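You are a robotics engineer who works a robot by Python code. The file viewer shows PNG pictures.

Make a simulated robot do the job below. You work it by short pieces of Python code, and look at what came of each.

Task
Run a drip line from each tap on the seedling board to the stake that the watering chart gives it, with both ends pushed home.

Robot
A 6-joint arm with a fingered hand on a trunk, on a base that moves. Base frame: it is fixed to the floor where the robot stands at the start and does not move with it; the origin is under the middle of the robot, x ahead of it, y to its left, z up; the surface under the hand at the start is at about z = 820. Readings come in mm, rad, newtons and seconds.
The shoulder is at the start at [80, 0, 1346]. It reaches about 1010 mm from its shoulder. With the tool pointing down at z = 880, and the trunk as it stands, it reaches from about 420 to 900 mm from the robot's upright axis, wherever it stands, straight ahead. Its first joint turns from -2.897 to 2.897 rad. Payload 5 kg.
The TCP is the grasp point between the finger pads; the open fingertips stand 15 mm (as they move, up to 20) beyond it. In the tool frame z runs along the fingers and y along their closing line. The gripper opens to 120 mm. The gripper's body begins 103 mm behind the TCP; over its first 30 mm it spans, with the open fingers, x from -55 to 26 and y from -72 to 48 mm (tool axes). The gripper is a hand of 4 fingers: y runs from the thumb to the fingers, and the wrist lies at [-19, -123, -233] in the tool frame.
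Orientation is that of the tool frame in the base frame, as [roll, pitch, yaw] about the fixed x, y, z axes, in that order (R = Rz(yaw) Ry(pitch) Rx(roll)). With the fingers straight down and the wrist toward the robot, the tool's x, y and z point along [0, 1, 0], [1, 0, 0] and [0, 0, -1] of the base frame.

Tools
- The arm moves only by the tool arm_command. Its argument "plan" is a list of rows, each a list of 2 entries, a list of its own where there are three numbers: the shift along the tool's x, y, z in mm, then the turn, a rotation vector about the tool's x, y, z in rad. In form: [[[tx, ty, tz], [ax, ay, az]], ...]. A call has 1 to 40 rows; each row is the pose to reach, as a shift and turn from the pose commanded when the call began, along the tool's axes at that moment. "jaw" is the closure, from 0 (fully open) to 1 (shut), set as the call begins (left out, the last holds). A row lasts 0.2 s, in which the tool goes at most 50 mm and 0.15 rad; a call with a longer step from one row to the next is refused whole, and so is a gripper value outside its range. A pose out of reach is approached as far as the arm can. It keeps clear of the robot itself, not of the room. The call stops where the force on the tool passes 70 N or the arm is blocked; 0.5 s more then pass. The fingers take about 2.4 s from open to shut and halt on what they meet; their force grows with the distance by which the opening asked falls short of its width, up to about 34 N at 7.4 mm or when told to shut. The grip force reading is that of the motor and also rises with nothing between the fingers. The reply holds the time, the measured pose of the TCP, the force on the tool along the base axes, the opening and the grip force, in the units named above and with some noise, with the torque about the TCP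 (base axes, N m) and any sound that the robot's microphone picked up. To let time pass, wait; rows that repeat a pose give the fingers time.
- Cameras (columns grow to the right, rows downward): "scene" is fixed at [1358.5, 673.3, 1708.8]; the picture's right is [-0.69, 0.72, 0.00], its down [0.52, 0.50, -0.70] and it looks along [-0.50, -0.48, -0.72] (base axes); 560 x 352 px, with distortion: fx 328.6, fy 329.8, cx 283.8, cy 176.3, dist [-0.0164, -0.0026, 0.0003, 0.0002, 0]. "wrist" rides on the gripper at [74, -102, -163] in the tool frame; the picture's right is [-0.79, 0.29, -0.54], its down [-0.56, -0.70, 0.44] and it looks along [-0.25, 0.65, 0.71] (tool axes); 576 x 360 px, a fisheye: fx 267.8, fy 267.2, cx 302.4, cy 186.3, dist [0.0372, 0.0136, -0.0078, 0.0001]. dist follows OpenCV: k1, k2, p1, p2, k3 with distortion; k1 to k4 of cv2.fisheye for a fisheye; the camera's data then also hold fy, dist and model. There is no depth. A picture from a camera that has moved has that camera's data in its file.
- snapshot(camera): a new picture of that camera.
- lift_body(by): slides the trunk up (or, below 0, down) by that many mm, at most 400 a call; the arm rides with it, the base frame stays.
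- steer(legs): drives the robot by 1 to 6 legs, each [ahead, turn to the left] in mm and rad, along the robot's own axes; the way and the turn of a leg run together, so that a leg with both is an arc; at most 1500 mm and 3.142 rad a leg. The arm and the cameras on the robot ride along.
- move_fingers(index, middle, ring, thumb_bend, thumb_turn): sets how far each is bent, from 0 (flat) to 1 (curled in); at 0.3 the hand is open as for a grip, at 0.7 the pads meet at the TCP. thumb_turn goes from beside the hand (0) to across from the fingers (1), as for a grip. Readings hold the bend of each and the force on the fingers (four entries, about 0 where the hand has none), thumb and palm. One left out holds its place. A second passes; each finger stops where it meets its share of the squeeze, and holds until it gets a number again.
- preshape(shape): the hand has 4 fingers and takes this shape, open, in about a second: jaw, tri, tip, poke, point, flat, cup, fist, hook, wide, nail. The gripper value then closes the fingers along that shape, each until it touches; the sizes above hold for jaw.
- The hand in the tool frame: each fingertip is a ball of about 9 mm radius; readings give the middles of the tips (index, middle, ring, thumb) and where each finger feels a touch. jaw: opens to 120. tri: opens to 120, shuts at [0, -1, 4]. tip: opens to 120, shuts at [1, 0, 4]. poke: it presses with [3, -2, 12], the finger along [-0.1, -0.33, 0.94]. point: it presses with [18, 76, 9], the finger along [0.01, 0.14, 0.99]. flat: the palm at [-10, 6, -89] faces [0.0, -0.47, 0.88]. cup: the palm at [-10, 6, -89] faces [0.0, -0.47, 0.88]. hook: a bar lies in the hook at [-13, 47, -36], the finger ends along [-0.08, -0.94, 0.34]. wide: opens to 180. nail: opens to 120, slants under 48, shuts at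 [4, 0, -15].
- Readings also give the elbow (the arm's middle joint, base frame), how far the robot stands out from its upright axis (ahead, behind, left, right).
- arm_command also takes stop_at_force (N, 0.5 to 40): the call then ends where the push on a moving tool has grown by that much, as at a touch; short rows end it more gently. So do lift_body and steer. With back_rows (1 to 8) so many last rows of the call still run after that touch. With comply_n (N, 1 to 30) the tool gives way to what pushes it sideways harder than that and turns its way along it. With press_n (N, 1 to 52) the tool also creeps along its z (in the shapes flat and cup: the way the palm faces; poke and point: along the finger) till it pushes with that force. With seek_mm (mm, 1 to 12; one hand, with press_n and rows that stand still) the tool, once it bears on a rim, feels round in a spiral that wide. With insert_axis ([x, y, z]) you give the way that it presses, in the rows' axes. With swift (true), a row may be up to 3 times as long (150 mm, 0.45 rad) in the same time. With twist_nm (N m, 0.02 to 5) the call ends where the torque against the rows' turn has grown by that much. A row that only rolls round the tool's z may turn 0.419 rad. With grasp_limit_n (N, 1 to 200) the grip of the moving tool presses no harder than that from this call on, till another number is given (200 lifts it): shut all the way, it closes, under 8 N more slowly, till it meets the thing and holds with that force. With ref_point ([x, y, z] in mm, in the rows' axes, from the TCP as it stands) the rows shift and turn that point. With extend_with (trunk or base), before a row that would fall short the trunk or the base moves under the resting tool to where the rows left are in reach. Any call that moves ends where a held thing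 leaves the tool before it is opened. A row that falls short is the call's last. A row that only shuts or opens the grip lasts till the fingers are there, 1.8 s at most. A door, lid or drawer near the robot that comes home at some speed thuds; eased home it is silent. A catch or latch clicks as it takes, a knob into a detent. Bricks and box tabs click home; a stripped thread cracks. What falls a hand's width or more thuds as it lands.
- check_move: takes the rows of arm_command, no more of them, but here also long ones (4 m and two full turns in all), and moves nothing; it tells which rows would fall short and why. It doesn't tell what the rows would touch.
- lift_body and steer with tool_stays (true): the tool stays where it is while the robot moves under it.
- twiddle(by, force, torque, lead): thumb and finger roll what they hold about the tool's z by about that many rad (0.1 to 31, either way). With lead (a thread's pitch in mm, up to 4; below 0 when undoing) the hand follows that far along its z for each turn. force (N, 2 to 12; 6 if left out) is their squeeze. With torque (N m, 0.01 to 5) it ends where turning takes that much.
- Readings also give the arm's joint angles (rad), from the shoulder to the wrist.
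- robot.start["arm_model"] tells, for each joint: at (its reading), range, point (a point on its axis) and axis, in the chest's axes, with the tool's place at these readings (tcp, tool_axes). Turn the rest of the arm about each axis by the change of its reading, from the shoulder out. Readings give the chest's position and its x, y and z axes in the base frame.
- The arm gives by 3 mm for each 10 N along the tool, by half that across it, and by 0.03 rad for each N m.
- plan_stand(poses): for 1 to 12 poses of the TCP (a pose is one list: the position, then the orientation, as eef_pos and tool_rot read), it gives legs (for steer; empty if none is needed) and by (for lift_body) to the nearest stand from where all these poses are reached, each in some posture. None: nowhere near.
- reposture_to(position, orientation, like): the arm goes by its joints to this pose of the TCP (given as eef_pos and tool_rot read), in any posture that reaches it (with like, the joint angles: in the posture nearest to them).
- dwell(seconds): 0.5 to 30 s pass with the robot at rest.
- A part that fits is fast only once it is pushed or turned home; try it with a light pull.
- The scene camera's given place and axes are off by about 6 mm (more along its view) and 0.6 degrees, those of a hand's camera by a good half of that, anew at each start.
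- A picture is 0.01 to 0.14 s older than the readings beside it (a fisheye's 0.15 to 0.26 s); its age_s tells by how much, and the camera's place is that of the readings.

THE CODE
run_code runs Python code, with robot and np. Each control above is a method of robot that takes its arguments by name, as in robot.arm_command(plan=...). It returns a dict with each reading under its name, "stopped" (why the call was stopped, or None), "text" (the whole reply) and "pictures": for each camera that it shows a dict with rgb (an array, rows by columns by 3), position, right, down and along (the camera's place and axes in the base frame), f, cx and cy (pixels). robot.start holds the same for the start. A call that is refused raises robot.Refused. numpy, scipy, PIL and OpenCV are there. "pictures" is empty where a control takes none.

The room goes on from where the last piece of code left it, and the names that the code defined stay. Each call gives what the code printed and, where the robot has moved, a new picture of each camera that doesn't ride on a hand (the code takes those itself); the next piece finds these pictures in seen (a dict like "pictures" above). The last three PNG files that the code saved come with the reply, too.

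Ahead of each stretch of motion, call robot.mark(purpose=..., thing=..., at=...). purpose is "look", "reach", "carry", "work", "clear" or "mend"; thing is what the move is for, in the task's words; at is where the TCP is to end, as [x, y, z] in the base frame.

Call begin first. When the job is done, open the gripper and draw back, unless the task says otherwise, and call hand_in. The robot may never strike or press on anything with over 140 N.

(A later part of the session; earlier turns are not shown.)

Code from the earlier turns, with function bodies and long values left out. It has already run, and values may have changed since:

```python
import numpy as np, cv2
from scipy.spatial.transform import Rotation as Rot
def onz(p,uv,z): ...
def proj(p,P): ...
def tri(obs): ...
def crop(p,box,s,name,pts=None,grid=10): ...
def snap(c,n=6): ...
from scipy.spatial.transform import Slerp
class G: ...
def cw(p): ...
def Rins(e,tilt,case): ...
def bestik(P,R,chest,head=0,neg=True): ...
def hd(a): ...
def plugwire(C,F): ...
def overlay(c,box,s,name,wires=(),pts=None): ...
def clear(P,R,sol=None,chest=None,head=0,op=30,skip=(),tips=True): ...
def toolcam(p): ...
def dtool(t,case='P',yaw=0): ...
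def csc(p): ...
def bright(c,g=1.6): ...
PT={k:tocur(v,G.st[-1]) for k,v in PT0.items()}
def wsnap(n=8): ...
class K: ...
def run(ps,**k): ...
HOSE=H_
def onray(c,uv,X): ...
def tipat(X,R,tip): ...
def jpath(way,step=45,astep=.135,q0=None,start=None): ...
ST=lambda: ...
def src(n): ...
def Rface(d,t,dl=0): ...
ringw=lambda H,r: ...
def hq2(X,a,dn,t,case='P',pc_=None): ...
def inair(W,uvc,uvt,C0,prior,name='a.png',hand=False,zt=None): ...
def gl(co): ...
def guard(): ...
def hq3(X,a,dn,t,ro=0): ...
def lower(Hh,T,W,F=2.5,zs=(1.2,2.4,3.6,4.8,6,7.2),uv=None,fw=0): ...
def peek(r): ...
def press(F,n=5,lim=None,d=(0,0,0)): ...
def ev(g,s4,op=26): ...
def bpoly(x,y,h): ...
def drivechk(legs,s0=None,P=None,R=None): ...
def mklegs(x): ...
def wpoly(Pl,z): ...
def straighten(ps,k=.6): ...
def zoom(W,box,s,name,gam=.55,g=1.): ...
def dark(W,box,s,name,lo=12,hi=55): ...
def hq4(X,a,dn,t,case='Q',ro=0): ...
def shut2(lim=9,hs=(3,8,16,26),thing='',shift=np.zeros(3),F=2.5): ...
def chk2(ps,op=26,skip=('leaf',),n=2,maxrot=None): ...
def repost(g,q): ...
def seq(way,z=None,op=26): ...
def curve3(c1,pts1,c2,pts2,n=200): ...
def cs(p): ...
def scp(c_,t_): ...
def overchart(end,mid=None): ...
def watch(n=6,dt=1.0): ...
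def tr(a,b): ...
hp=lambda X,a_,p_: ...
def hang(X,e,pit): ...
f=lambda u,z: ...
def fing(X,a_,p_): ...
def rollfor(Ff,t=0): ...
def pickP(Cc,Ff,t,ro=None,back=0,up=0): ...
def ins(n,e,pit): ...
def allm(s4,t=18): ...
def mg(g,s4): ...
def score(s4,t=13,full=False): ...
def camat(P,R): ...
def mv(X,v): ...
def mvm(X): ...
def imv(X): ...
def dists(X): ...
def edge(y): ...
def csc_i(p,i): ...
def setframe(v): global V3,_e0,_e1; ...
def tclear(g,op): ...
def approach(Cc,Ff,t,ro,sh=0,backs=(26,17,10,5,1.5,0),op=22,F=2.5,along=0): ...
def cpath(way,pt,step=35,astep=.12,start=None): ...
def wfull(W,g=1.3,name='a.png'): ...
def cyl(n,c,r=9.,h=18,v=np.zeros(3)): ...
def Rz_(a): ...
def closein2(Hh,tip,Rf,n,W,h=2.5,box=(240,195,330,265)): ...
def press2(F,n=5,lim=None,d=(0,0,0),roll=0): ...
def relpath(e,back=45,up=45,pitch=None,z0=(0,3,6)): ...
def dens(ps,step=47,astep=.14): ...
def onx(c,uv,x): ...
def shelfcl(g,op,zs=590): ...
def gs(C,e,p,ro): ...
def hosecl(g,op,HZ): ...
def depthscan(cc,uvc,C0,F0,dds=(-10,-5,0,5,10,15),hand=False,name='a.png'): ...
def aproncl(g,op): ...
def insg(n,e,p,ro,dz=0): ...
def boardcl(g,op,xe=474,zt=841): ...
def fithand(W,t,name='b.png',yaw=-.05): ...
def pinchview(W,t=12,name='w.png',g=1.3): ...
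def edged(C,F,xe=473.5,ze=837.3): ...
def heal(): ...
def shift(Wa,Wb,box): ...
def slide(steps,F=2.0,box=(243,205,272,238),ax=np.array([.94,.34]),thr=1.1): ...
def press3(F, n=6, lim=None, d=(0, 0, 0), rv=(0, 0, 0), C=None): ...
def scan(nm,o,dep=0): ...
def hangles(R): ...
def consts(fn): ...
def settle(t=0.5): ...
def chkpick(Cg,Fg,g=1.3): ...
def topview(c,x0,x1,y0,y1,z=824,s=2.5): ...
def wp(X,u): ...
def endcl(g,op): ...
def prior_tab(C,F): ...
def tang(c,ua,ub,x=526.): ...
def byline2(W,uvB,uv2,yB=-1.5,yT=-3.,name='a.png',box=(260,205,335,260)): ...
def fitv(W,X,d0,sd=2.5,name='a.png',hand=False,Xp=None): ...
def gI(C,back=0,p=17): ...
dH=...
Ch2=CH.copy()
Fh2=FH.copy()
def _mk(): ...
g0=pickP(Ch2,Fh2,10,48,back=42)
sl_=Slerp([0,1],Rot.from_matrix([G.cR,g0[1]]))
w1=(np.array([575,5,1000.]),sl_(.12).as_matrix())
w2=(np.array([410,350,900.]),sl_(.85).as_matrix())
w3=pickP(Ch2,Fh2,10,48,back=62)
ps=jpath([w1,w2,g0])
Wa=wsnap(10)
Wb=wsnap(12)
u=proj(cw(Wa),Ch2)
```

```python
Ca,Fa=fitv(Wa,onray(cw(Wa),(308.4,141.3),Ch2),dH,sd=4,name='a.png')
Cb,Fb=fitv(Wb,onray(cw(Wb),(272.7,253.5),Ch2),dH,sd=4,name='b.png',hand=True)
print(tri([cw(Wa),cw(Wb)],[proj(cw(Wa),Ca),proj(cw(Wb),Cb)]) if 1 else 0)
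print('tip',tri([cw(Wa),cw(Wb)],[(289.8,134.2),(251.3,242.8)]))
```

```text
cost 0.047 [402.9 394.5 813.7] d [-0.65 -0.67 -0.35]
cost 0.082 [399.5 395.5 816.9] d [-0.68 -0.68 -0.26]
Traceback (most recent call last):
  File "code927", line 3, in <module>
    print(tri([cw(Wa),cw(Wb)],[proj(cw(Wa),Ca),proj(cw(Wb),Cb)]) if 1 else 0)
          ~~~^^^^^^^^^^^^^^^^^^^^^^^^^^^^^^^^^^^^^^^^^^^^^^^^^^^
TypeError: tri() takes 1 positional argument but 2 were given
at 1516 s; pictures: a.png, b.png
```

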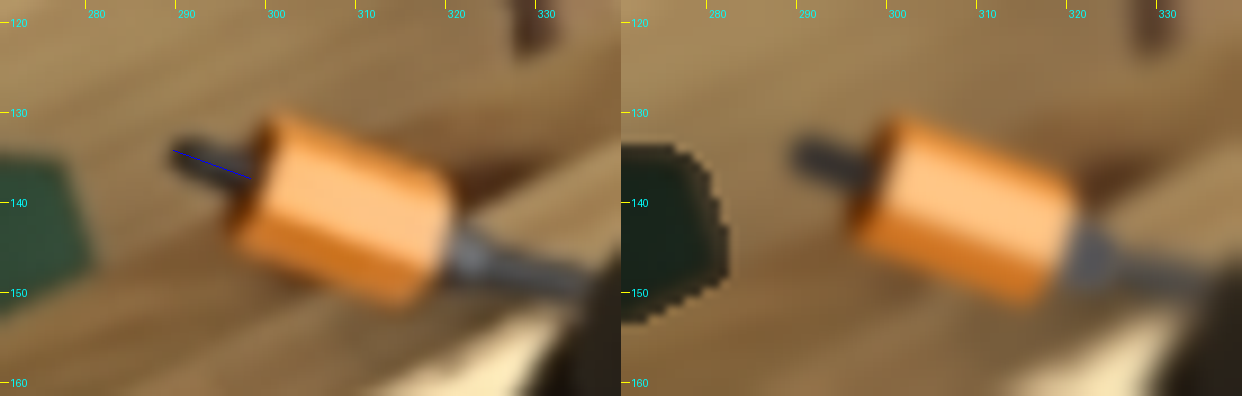

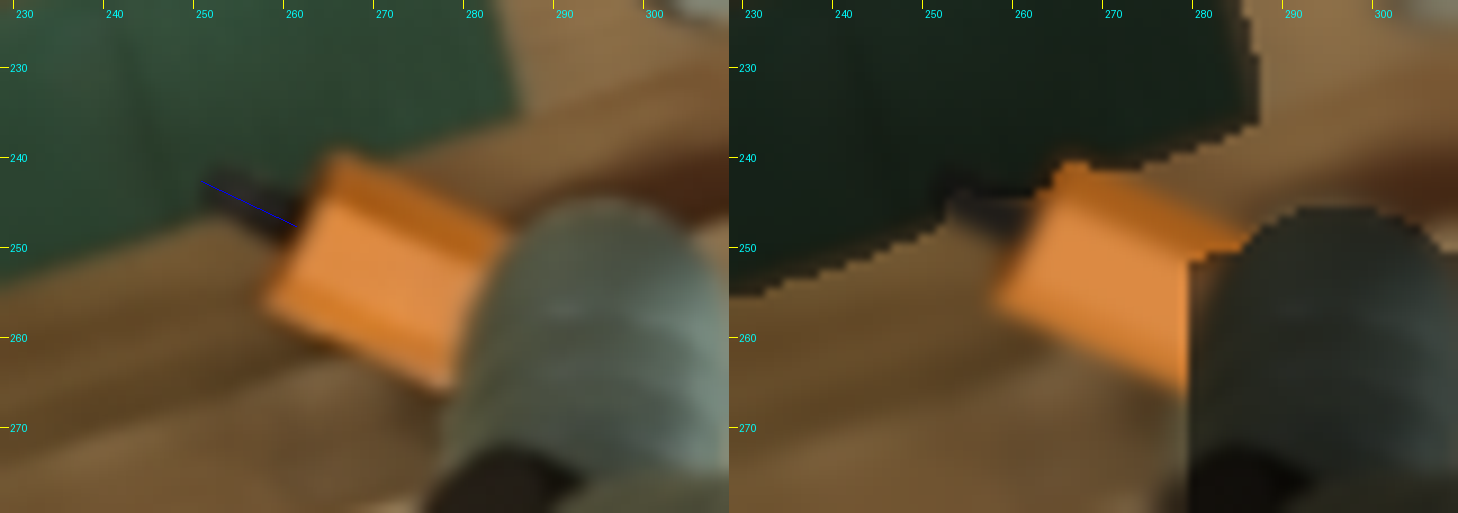

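```python
o=tri([(cw(Wa),proj(cw(Wa),Ca)),(cw(Wb),proj(cw(Wb),Cb))]);print(o)
print('tip',tri([(cw(Wa),(289.8,134.2)),(cw(Wb),(251.3,242.8))]))
print('dirs',(Ca-cw(Wa)['position'])/np.linalg.norm(Ca-cw(Wa)['position']),(Cb-cw(Wb)['position'])/np.linalg.norm(Cb-cw(Wb)['position']))
print('rollfor',rollfor(Fa),rollfor(Fb))
# table edge from Wb
for uv in [(40,339),(120,318),(200,297),(265,281)]: 
    X=onz(cw(Wb),uv,820.5);print(X.round(1),round(edge(X[1]),1))
for uv in [(20,326),(120,267),(220,212),(320,160)]: 
    X=onz(cw(Wa),uv,820.5);print(X.round(1),round(edge(X[1]),1))
print('H1',onz(cw(Wb),(296,359),826.5),onz(cw(Wa),(322,243),826.5))
```

```text
(array([404.35, 395.81, 810.47]), [array([-0.26, -0.29]), array([0.26, 0.4 ])])
tip (array([390.49, 381.63, 804.03]), [array([-0.2 , -0.24]), array([0.2 , 0.32])])
dirs [ 0.47  0.37 -0.8 ] [ 0.57  0.03 -0.82]
rollfor -12.453323020435619 -12.105097824038268
[405.3 141.9 820.5] 405.6
[406.7 247.6 820.5] 411.0
[412.1 324.5 820.5] 414.9
[420.3 380.2 820.5] 417.7
[398.3  16.8 820.5] 399.3
[408.  171.  820.5] 407.1
[416.4 282.9 820.5] 412.8
[426.3 397.7 820.5] 418.6
H1 [536.95 374.58 826.5 ] [532.72 364.94 826.5 ]
at 1516 s; pictures: none, as the robot has not moved
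```

```python
Cg=onray(cw(Wb),proj(cw(Wb),Cb),np.array([401.7,395.6,814.]));dg=np.array([-.665,-.675,-.31]);dg/=np.linalg.norm(dg)
Fg=Fb.copy();Fg=Rot.align_vectors([dg],[Fb[:,0]])[0].as_matrix()@Fb
print(Cg,rollfor(Fg))
for t in (8,10,12):
    for al in (0,1.5):
        g=pickP(Cg+al*dg,Fg,t,48);print(t,al,tclear(g,22),tclear(g,12))
W=approach(Cg,Fg,10,48,backs=(30,20,12,7,5),op=22,F=2.5)
W=chkpick(Cg,Fg)
```

```text
[401.52 395.58 813.87] -11.935176390334078
8 0 (np.float64(1.3), [3.0, -19.0, -14.0, 9.0]) (np.float64(1.6), [3.0, -14.0, -14.0, 9.0])
8 1.5 (np.float64(1.9), [3.0, -19.0, -14.0, 9.0]) (np.float64(2.5), [3.0, -14.0, -14.0, 9.0])
10 0 (np.float64(1.3), [3.0, -19.0, -14.0, 9.0]) (np.float64(1.6), [3.0, -14.0, -14.0, 9.0])
10 1.5 (np.float64(1.9), [3.0, -19.0, -14.0, 9.0]) (np.float64(2.5), [3.0, -14.0, -14.0, 9.0])
12 0 (np.float64(1.3), [3.0, -19.0, -14.0, 9.0]) (np.float64(1.6), [3.0, -14.0, -14.0, 9.0])
12 1.5 (np.float64(1.9), [3.0, -19.0, -14.0, 9.0]) (np.float64(2.5), [3.0, -14.0, -14.0, 9.0])
turn 0.02 net 0.02 way 39 q7 -1.48..-1.46
rows 6 marg 0.31 maxdq 0.03 [(8.6, 'table', 'hand', 4), (173.9, 'chart', 'hand', 4)] ok
t 1518.4 P [408.1, 396.1, 806.4] F [0.0, 0.3, -0.1] w 22.0 ff 0.0 0.0 [] 
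short by [-0.1 -2.5  6.7]
P [408.7 394.2 807.8] cP [409.9 393.8 807.1] pred C tool [ 3.6 -1.1 -8.7] [298.  237.6]
at 1518 s; pictures: scene, w.png
```

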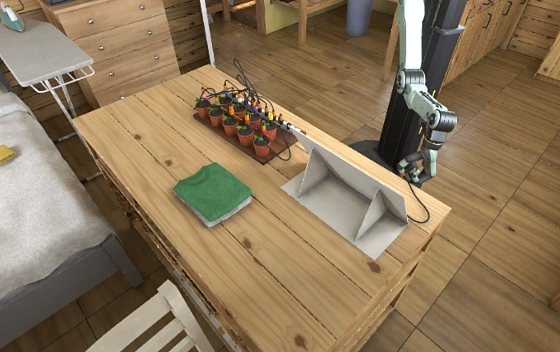

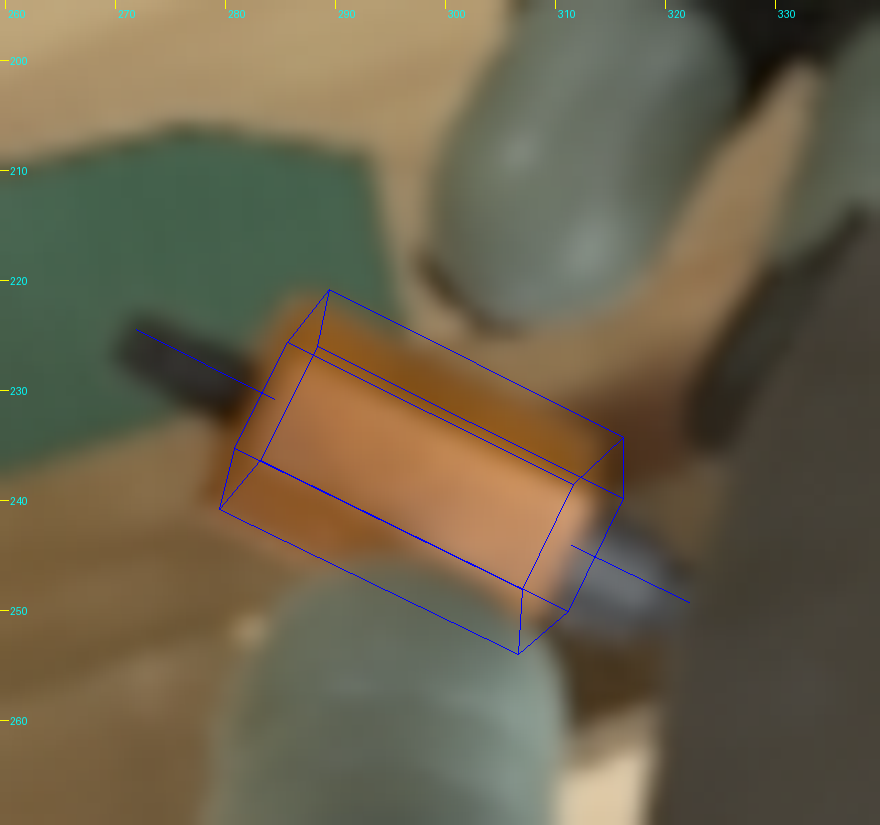

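```python
R=G.cR.copy();P=G.cP.copy()
r=run([(P+R[:,2]*z+R[:,1]*0.6*z/8,R) for z in (3,6,8,8,8)],jaw=1-19/120,stop_at_force=2.5)
W=wsnap(12);K.W=W;pinchview(W,10);print(r.get('touch'),tclear((G.P,G.R),19))
```

```text
t 1519.8 P [413.4, 391.3, 800.8] F [0.8, 0.1, -1.2] w 19.4 ff 0.1 0.0 ['mean force: [0.19, -0.08, 0.1]'] 
None (np.float64(-0.5), [3.0, -18.0, -14.0, 9.0])
at 1520 s; pictures: scene, w.png
```

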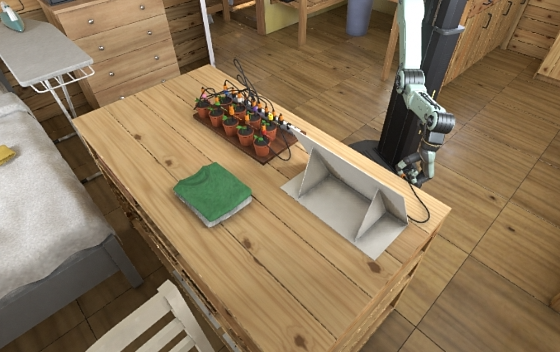

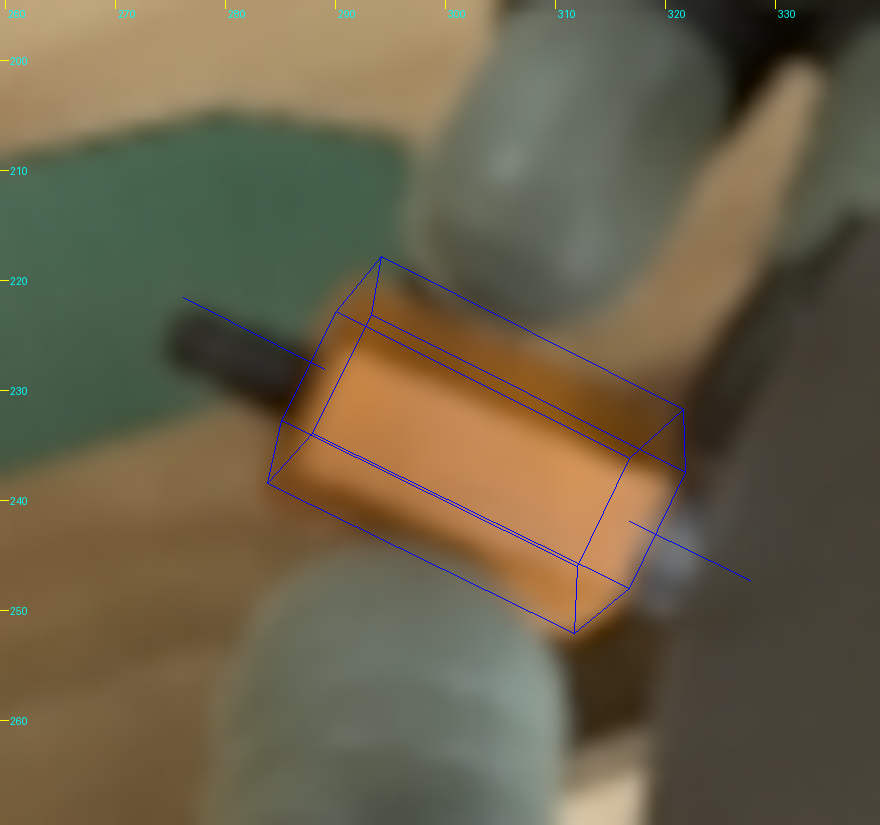

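```python
R=G.cR.copy();P=G.cP.copy()
r=run([(P,R)]*5,jaw=1.0,grasp_limit_n=14)
W=wsnap(12);K.W=W;pinchview(W,10);print(r['text'][:650])
```

```text
t 1521.8 P [413.5, 391.3, 800.8] F [0.4, 0.0, -0.6] w 9.5 ff 10.9 10.9 ['mean force: [0.09, 0.09, 0.18]', 'touch: [[4.8, 5.5, -16.4], -, -, [2.8, -8.4, -17.1]]'] 
time_s: 1521.8
eef_pos: [413.5, 391.3, 800.8]
tool_rot: [-2.341, 0.19, -2.481]
ft_force: [0.4, 0.0, -0.6]
mean force: [0.09, 0.09, 0.18]
torque: [-0.01, 0.02, -0.01]
grip_width: 9.5
gripper_force: 14.5
shape: nail
bend: [0.74, 1.0, 1.0, 0.48, 1.0]
finger forces: [10.9, 0.1, 0.0, 0.0, 10.9, 0.0]
fingertips: [[5.5, 11.5, -16.6], [-11.9, -3.2, -69.1], [-33.0, -6.0, -76.8], [2.6, -15.1, -17.0]]
touch: [[4.8, 5.5, -16.4], -, -, [2.8, -8.4, -17.1]]
joint angles: [-1.173, 0.613, 0.0, 1.194, -0.171, -1.632, -1.487]
elbow: [94.4, 208.3, 1008.1]
joints allow a turn about the tool's z of: [2.793, -0.698]
trunk travel left (down, up): [-599.0, 241.0]
rob
at 1522 s; pictures: scene, w.png
```

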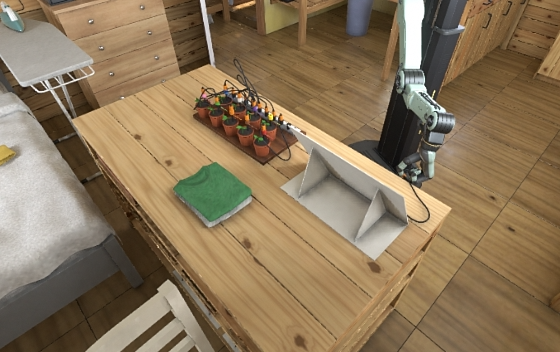

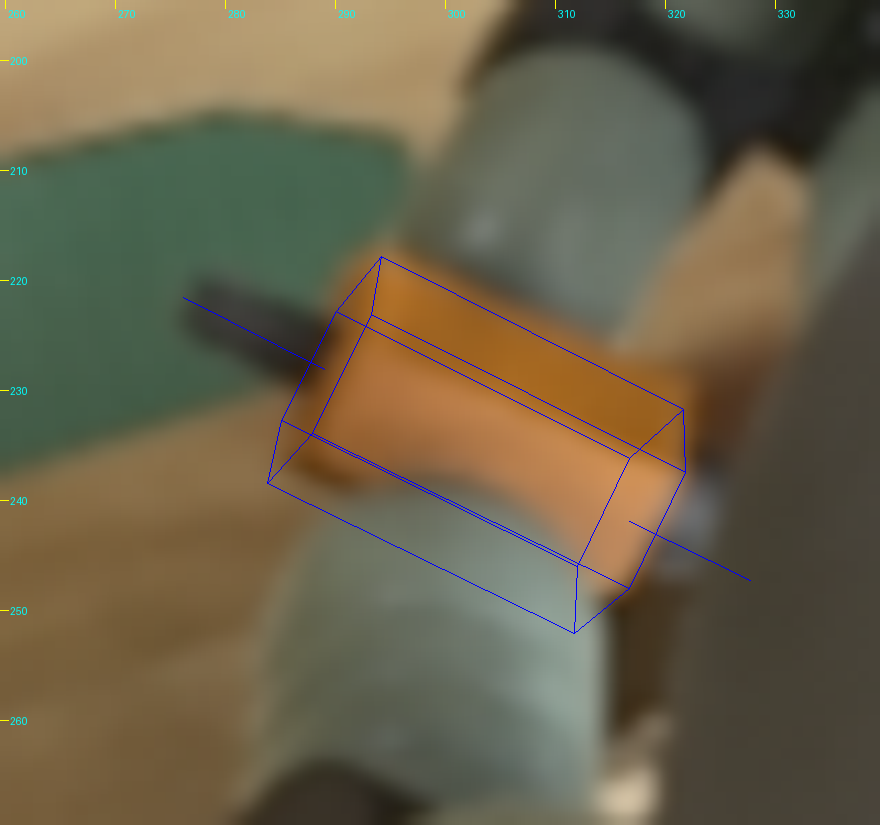

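```python
S=snap('scene',16);cS=csc(S)
overlay(bright(cS,1.3),(225,60,315,165),10,'a.png',[np.array([[PT[n],PT[n]+[0,0,22]]]) for n in ('t1','t2','t3','t4','yellow','red')])
K.Ch=np.array([3.3,-1.5,-16.8])
for e in (-25,-35,-45,-55,-65):
    for p in (10,15):
        g=insg('yellow',e,p,0);s=bestik(*g,G.chest,G.head)
        print(e,p,seq([g]),None if s is None else clear(*g,s,G.chest,G.head,12,skip=('leaf','yellow'))[:3])
print({k:(np.array(v).shape) for k,v in HOSE.items()} if isinstance(HOSE,dict) else type(HOSE))
```

```text
-25 10 [(0.55, -0.7, -2.3, 5)] [(38.1, 'labels', 'hand'), (40.6, 't2', 'hand'), (42.2, 't3', 'hand')]
-25 15 [(0.58, -0.8, -2.2, 5)] [(38.3, 'labels', 'hand'), (45.0, 't2', 'hand'), (45.3, 't3', 'hand')]
-35 10 [(0.52, -0.6, -2.0, 5)] [(38.0, 'labels', 'hand'), (39.3, 't2', 'hand'), (45.4, 't3', 'hand')]
-35 15 [(0.55, -0.7, -1.9, 5)] [(38.0, 'labels', 'hand'), (42.8, 't2', 'hand'), (48.2, 't3', 'hand')]
-45 10 [(0.51, -0.5, -1.6, 5)] [(37.9, 'labels', 'hand'), (38.2, 't2', 'hand'), (49.1, 'red', 'hand')]
-45 15 [(0.54, -0.6, -1.5, 5)] [(38.0, 'labels', 'hand'), (41.6, 't2', 'hand'), (49.3, 'red', 'hand')]
-55 10 [(0.54, -0.5, -1.1, 5)] [(38.0, 'labels', 'hand'), (38.5, 't2', 'hand'), (41.7, 'red', 'hand')]
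-55 15 [(0.56, -0.6, -1.1, 5)] [(37.9, 'labels', 'hand'), (41.2, 't2', 'hand'), (41.9, 'red', 'hand')]
-65 10 [(0.58, -0.6, -0.7, 5)] [(32.9, 'red', 'hand'), (38.0, 'labels', 'hand'), (39.9, 't2', 'hand')]
-65 15 [(0.6, -0.7, -0.8, 5)] [(32.8, 'red', 'hand'), (37.7, 'labels', 'hand'), (41.6, 't2', 'hand')]
{'D': (74, 3), 'C': (17, 3), 'E': (76, 3), 'A': (14, 3)}
at 1522 s; pictures: a.png
```

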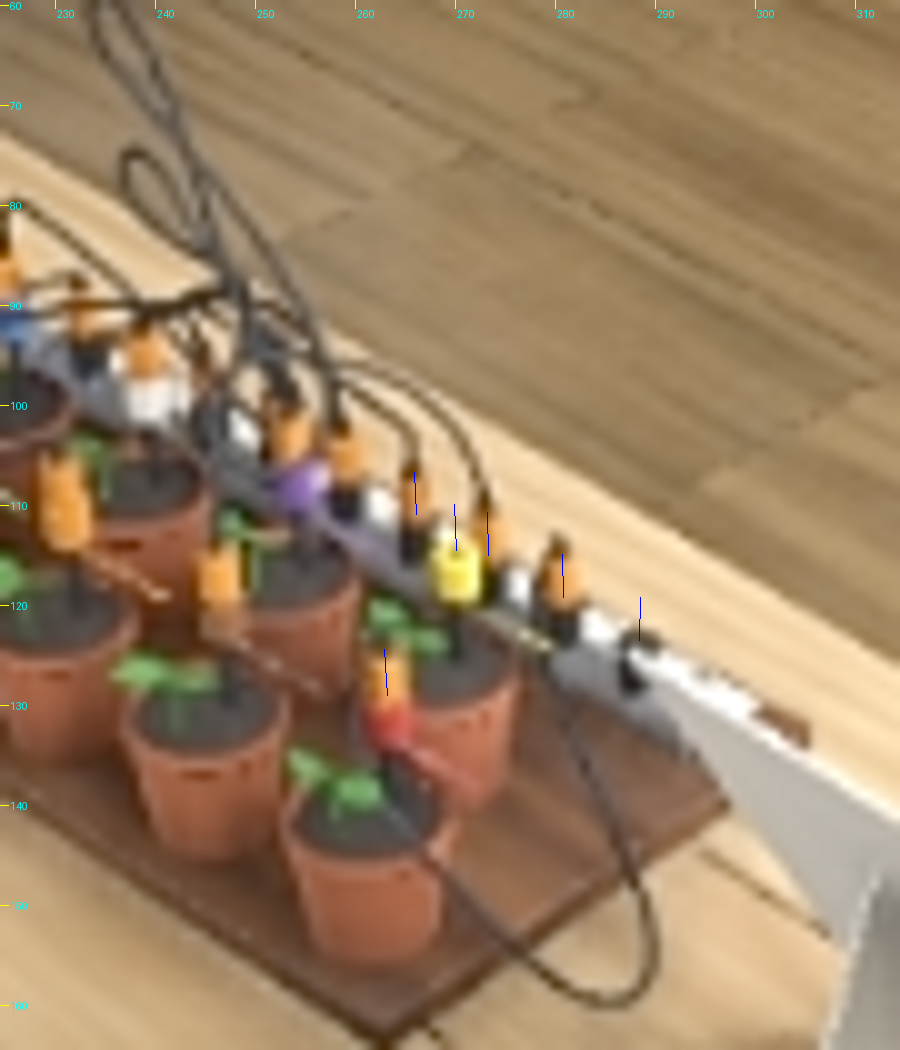

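```python
R=G.cR.copy();P=G.cP.copy()
gY=insg('yellow',-45,11,0,dz=36);gY=(gY[0]+[1.1,-1.1,.8],gY[1])
a0=(P-R[:,2]*18+[0,0,6],R)
sl_=Slerp([0,1],Rot.from_matrix([R,gY[1]]))
a1=(np.array([405,360,880.]),sl_(.12).as_matrix())
a2=(gY[0]-hd(-45)*70+[0,0,22],sl_(.93).as_matrix())
print(seq([a0,a1,a2,gY]))
ps=jpath([a0,a1,a2,gY],step=38,astep=.12);ok=chk2(ps,12,n=3)
print([(p[0]+p[1]@K.Ch).round(0).tolist() for p in ps[::2]])
print([(p[1]@dtool(10)).round(2).tolist() for p in ps[::4]])
```

```text
[(0.33, -1.7, -1.5, 182), (0.23, -1.8, -1.5, 196), (0.47, -0.9, -1.5, 82), (0.55, -0.6, -1.5, 40)]
turn 1.47 net 1.43 way 684 q7 -1.54..-1.46
rows 21 marg 0.24 maxdq 0.16 [(15.5, 'table', 'hand', 0), (39.2, 'yellow', 'hand', 20), (55.1, 'red', 'hand', 20)] ok
[[394.0, 404.0, 825.0], [393.0, 373.0, 885.0], [424.0, 314.0, 898.0], [462.0, 256.0, 906.0], [494.0, 195.0, 917.0], [518.0, 131.0, 931.0], [534.0, 67.0, 950.0], [542.0, 2.0, 973.0], [545.0, -60.0, 1003.0], [571.0, -113.0, 1013.0], [596.0, -125.0, 992.0]]
[[-0.67, -0.68, -0.31], [-0.66, -0.51, -0.56], [-0.58, -0.3, -0.76], [-0.41, -0.13, -0.9], [-0.15, -0.03, -0.99], [-0.01, 0.01, -1.0]]
at 1522 s; pictures: scene
```

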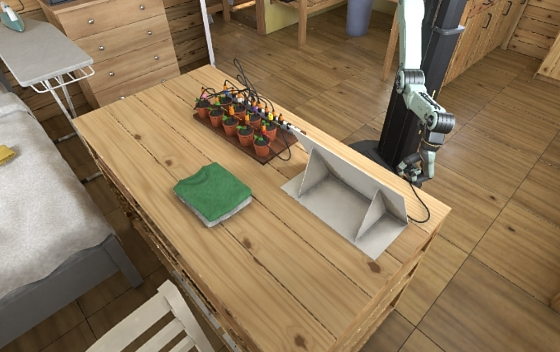

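```python
robot.mark(purpose='carry',thing='plug of the last drip line to the yellow stake',at=[float(x) for x in insg('yellow',-45,11,0)[0].round(0)])
r=run(ps+[ps[-1]]*2,jaw=1.0,grasp_limit_n=15)
W=wsnap(12);K.W=W;pinchview(W,10);wfull(W,1.3,'a.png');print(r['text'][:650])
```

```text
t 1526.6 P [609.8, -134.3, 993.5] F [0.3, 0.0, 1.0] w 9.4 ff 11.9 11.8 ['mean force: [-0.01, 0.23, -0.37]', 'touch: [[4.6, 6.1, -16.4], -, -, [4.2, -8.4, -15.9]]'] 
time_s: 1526.6
eef_pos: [609.8, -134.3, 993.5]
tool_rot: [-3.096, 1.38, 2.403]
ft_force: [0.3, 0.0, 1.0]
mean force: [-0.01, 0.23, -0.37]
torque: [0.02, -0.01, 0.01]
grip_width: 9.4
gripper_force: 14.6
shape: nail
bend: [0.74, 1.0, 1.0, 0.48, 1.0]
finger forces: [11.9, 0.0, 0.1, 0.1, 11.8, 0.0]
fingertips: [[5.1, 12.7, -15.6], [-10.8, -2.2, -68.6], [-32.3, -5.0, -78.3], [2.6, -15.1, -17.0]]
touch: [[4.6, 6.1, -16.4], -, -, [4.2, -8.4, -15.9]]
joint angles: [-0.232, 0.281, 0.0, 1.754, 0.096, -0.625, -1.55]
elbow: [49.9, -7.7, 937.0]
joints allow a turn about the tool's z of: [0.349, -2.443]
trunk travel left (down, up): [-599.0, 241.0]
robot x
at 1527 s; pictures: scene, w.png, a.png
```

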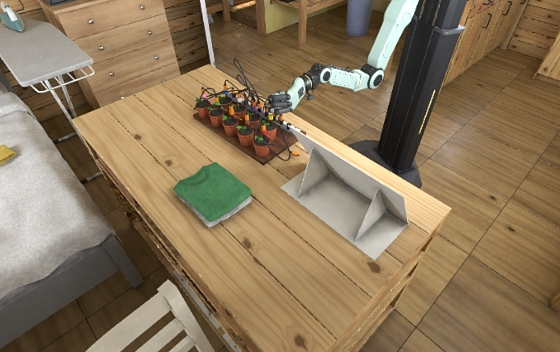

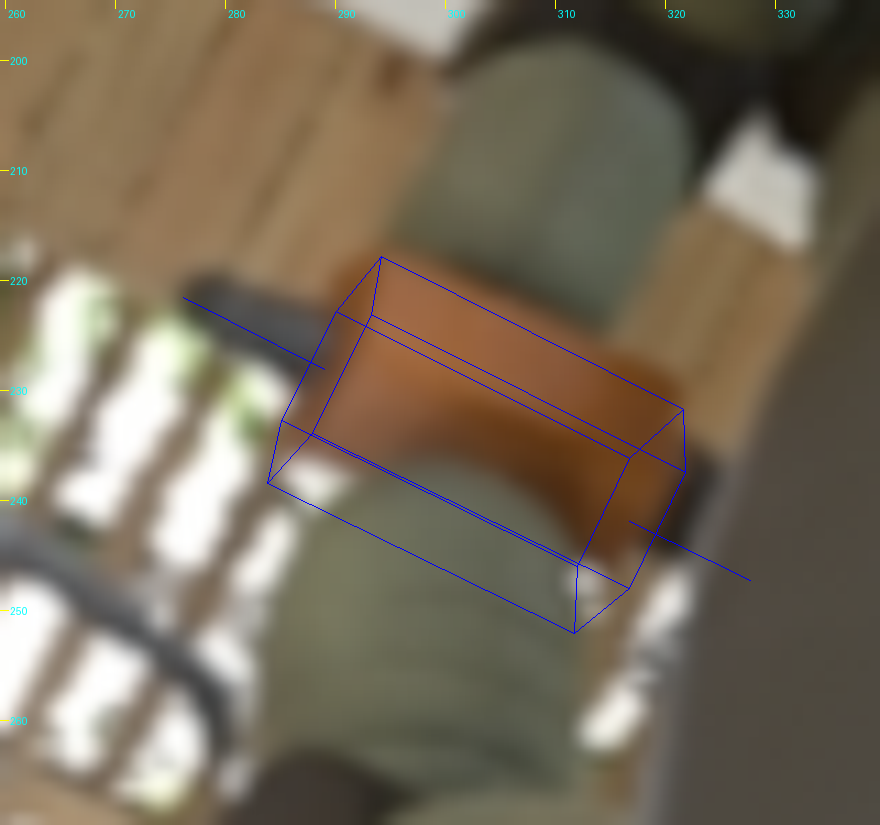

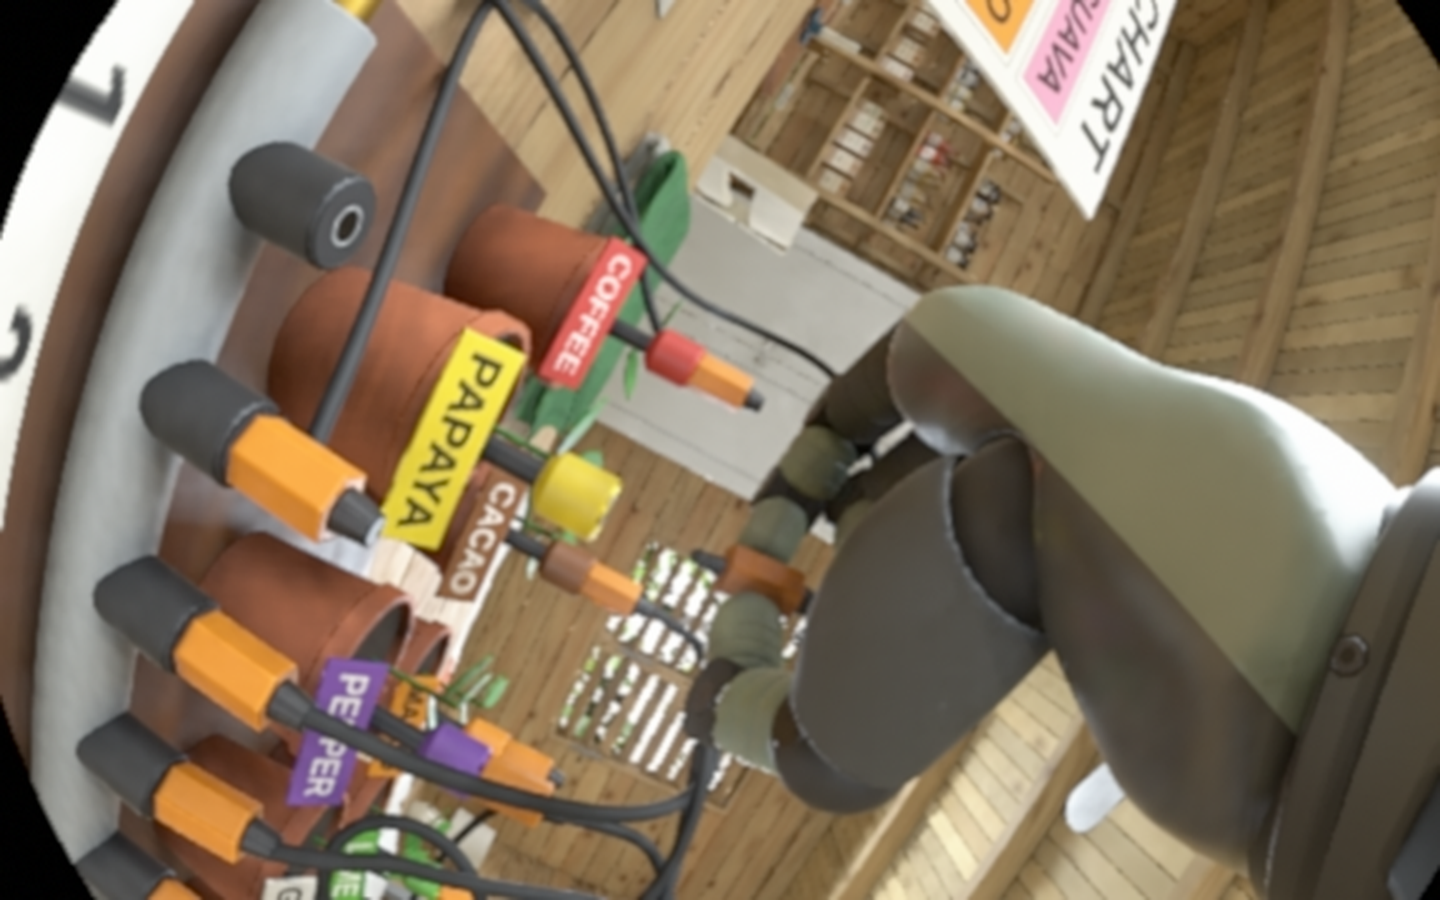

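```python
c=cw(W)
X=W['P']+W['R']@np.array([3.8,-1.2,-16.3]);X=onray(c,(303.6,232.8),X)
Cw,Fw=fitv(W,X,W['R']@dtool(10),sd=1.5,name='b.png',hand=True)
print('tool',(W['R'].T@(Cw-W['P'])).round(1),(W['R'].T@Fw[:,0]).round(2))
vy=np.array([1.1,-1.1,.8])
overlay(cw(bright(W,1.2)),(200,170,330,260),8,'w.png',[cyl('yellow',c,v=vy),plugwire(Cw,Fw),np.array([[Cw,Cw-[0,0,50]]])])
S=snap('scene',16);cS=csc(S);crop(bright(cS,1.1),(250,80,330,175),10,'a.png')
```

```text
cost 0.169 [ 598.2 -124.1  991.9] d [-0.18 -0.06 -0.98]
tool [  4.7   0.6 -16.2] [ 0.98 -0.16  0.1 ]
at 1527 s; pictures: b.png, w.png, a.png
```

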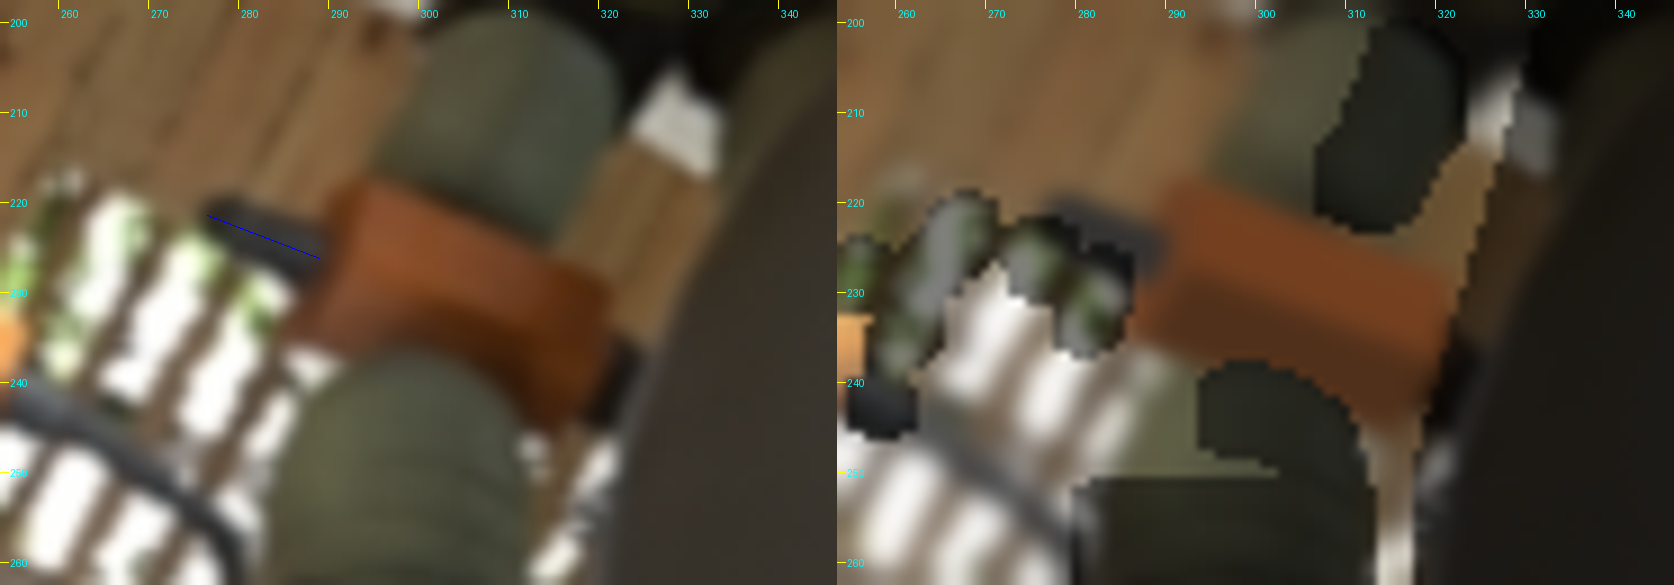

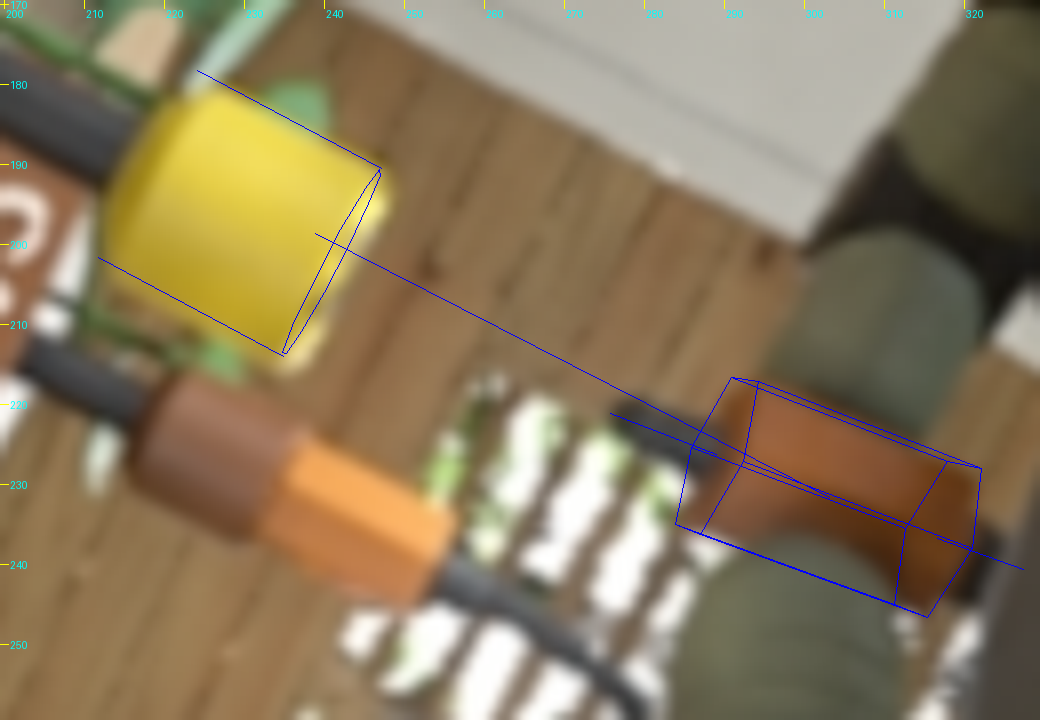

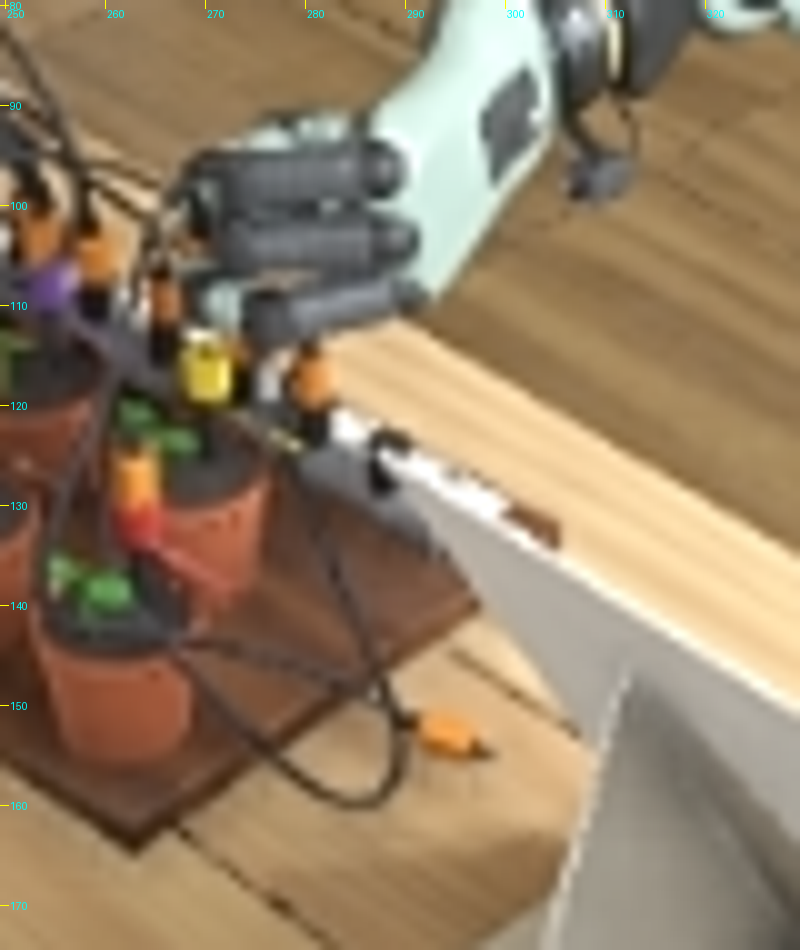

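```python
dt_=np.array([.975,-.10,.195]);dt_/=np.linalg.norm(dt_)
K.Ch=W['R'].T@(X-W['P']);K.tip=K.Ch+21*dt_;print(K.Ch,K.tip,proj(toolcam(W),K.tip))
HY=PT['yellow']+vy+[-.2,-.9,1.0]
R=Rins(-45,11.5,'P')@Rz_(6.5);print(R@dt_)
off=(G.cP-W['P']);print('off',off)
g=tipat(HY+[0,0,3]+off*.7,R,K.tip)
ps=cpath([g],K.tip,step=9,astep=.05)+[g,g]
assert chk2(ps,12)
r=run(ps,stop_at_force=3)
W=wsnap(12);K.W=W;c=cw(W);T=W['P']+W['R']@K.tip
overlay(cw(bright(W,1.3)),(235,190,330,260),11,'w.png',[cyl('yellow',c,v=HY-PT['yellow']),np.array([[T,W['P']+W['R']@K.Ch]])]);print(T.round(1),HY.round(1),proj(c,T),proj(c,HY))
```

```text
[  4.27  -0.35 -16.67] [ 24.76  -2.45 -12.57] [275.63 221.98]
[ 0.    0.01 -1.  ]
off [-0.29  0.08 -1.46]
turn 0.11 net 0.11 way 22 q7 -1.53..-1.46
rows 7 marg 0.51 maxdq 0.04 [(15.6, 'yellow', 'hand', 4), (47.6, 't2', 'hand', 4)] ok
t 1528.3 P [608.1, -137.2, 968.9] F [0.2, 0.0, 0.5] w 9.4 ff 11.9 11.9 ['mean force: [-0.32, 0.33, 0.22]', 'touch: [[4.7, 5.9, -16.3], -, -, [4.1, -7.4, -15.9]]'] 
[ 595.4 -124.3  947.5] [ 596.  -126.1  945.5] [275.63 221.98] [271.84 223.09]
at 1528 s; pictures: scene, w.png
```

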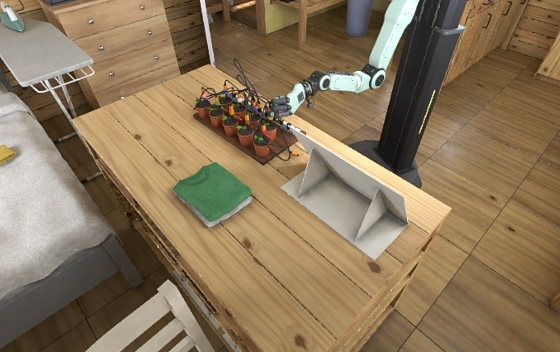

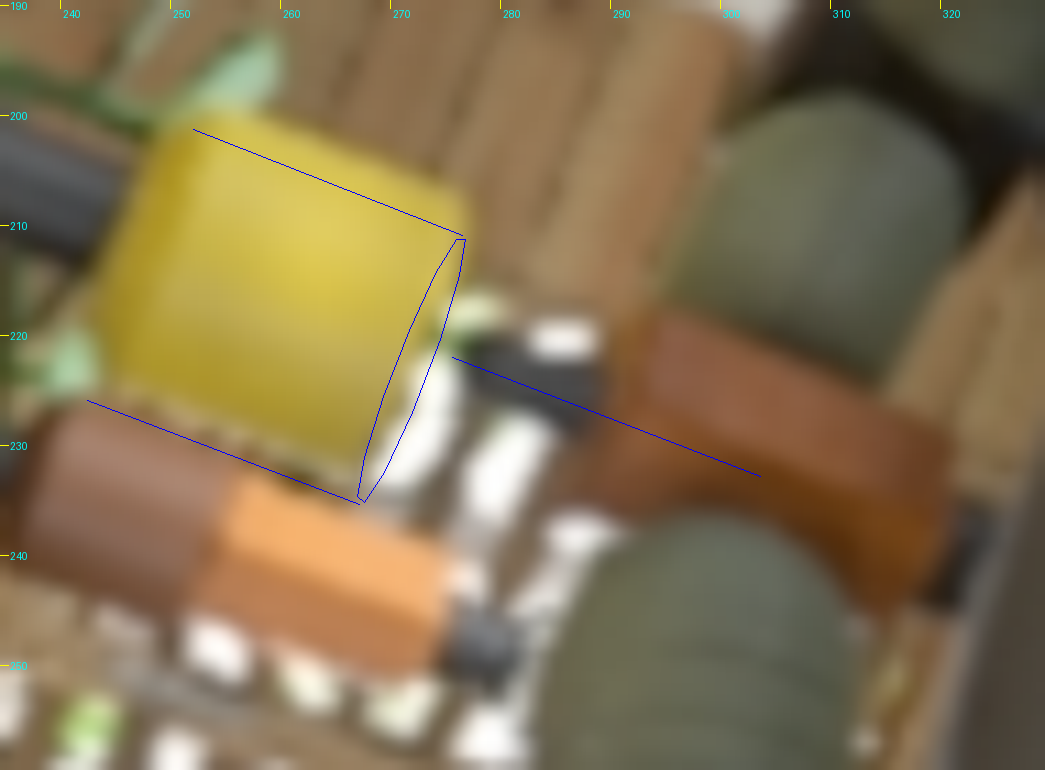

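```python
robot.mark(purpose='work',thing='plug into the yellow stake',at=[float(x) for x in (G.cP-[0,0,12]).round(0)])
H1=onray(c,(272.6,219.6),HY);T1=onray(c,(276.2,221.1),T);print(H1,T1)
W=lower(H1,T1,W,fw=2.3)
print(G.r['text'][:420])
```

```text
[ 596.66 -123.79  945.09] [ 595.53 -123.57  947.63]
lat 0.1 fwd 1.2
t 1530.1 P [610.4, -138.1, 964.9] F [-0.5, -0.4, 0.7] w 9.3 ff 11.9 12.7 ['touch: [[4.6, 6.1, -16.4], -, -, [3.8, -7.8, -16.2]]'] stopped in row 6: the force on the tool changed by as much as was aske
depth 1.6 [[4.6, 6.1, -16.4], None, None, [3.8, -7.8, -16.2]]
time_s: 1530.1
eef_pos: [610.4, -138.1, 964.9]
tool_rot: [2.668, 1.344, 1.875]
ft_force: [-0.5, -0.4, 0.7]
torque: [-0.01, 0.04, 0.05]
grip_width: 9.3
gripper_force: 14.6
shape: nail
bend: [0.75, 1.0, 1.0, 0.48, 1.0]
finger forces: [11.9, 0.1, 0.0, 0.0, 12.7, 0.1]
fingertips: [[5.1, 12.7, -15.6], [-10.8, -2.2, -68.6], [-32.3, -5.0, -78.3], [2.6, -15.1, -17.0]]
touch: [[4.6, 6.1, -16.4], -, -, [3.8, -7.8, -16.2]]
join
at 1530 s; pictures: scene, w.png
```

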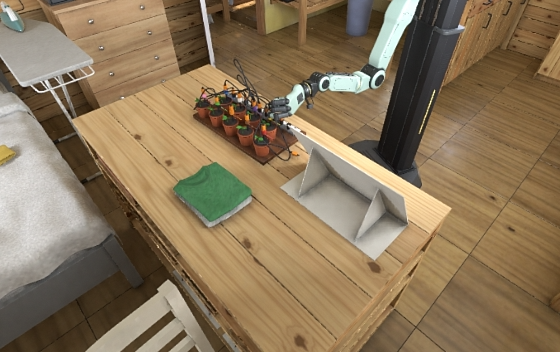

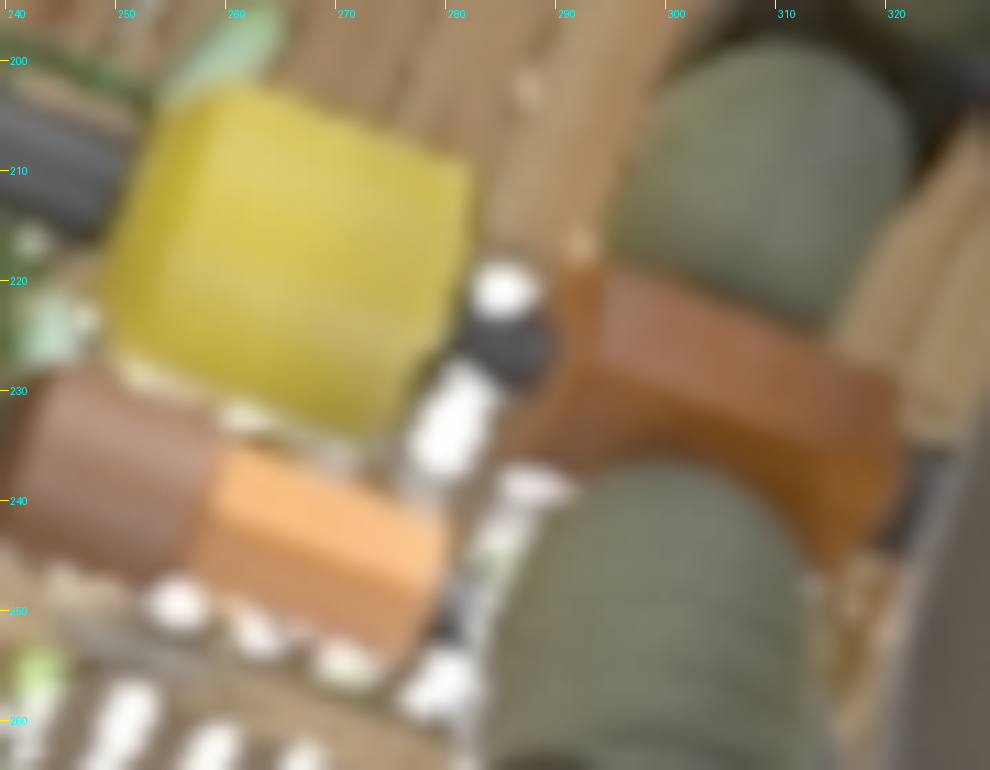

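```python
W=press3(4,6,None)
print(G.r['text'][:420])
```

```text
t 1531.5 P [610.2, -138.2, 964.4] F [-1.3, -1.4, 3.2] w 8.9 ff 11.4 13.0 ['mean force: [-1.17, -1.32, 2.53]', 'touch: [[5.3, 6.1, -16.2], -, -, [3.3, -7.4, -15.9]]'] 
depth 2.3 [[5.3, 6.1, -16.2], None, None, [3.3, -7.4, -15.9]]
time_s: 1531.5
eef_pos: [610.2, -138.2, 964.4]
tool_rot: [2.661, 1.343, 1.868]
ft_force: [-1.3, -1.4, 3.2]
mean force: [-1.17, -1.32, 2.53]
torque: [0.03, 0.04, 0.01]
grip_width: 8.9
gripper_force: 15.3
shape: nail
bend: [0.75, 1.0, 1.0, 0.48, 1.0]
finger forces: [11.4, 0.1, 0.0, 0.1, 13.0, 0.0]
fingertips: [[5.1, 12.7, -15.6], [-10.8, -2.2, -68.6], [-32.3, -5.0, -78.3], [3.9, -15.2, -16.8]]
touch: [[5.3, 6.1, -16.2]
at 1532 s; pictures: scene, w.png
```

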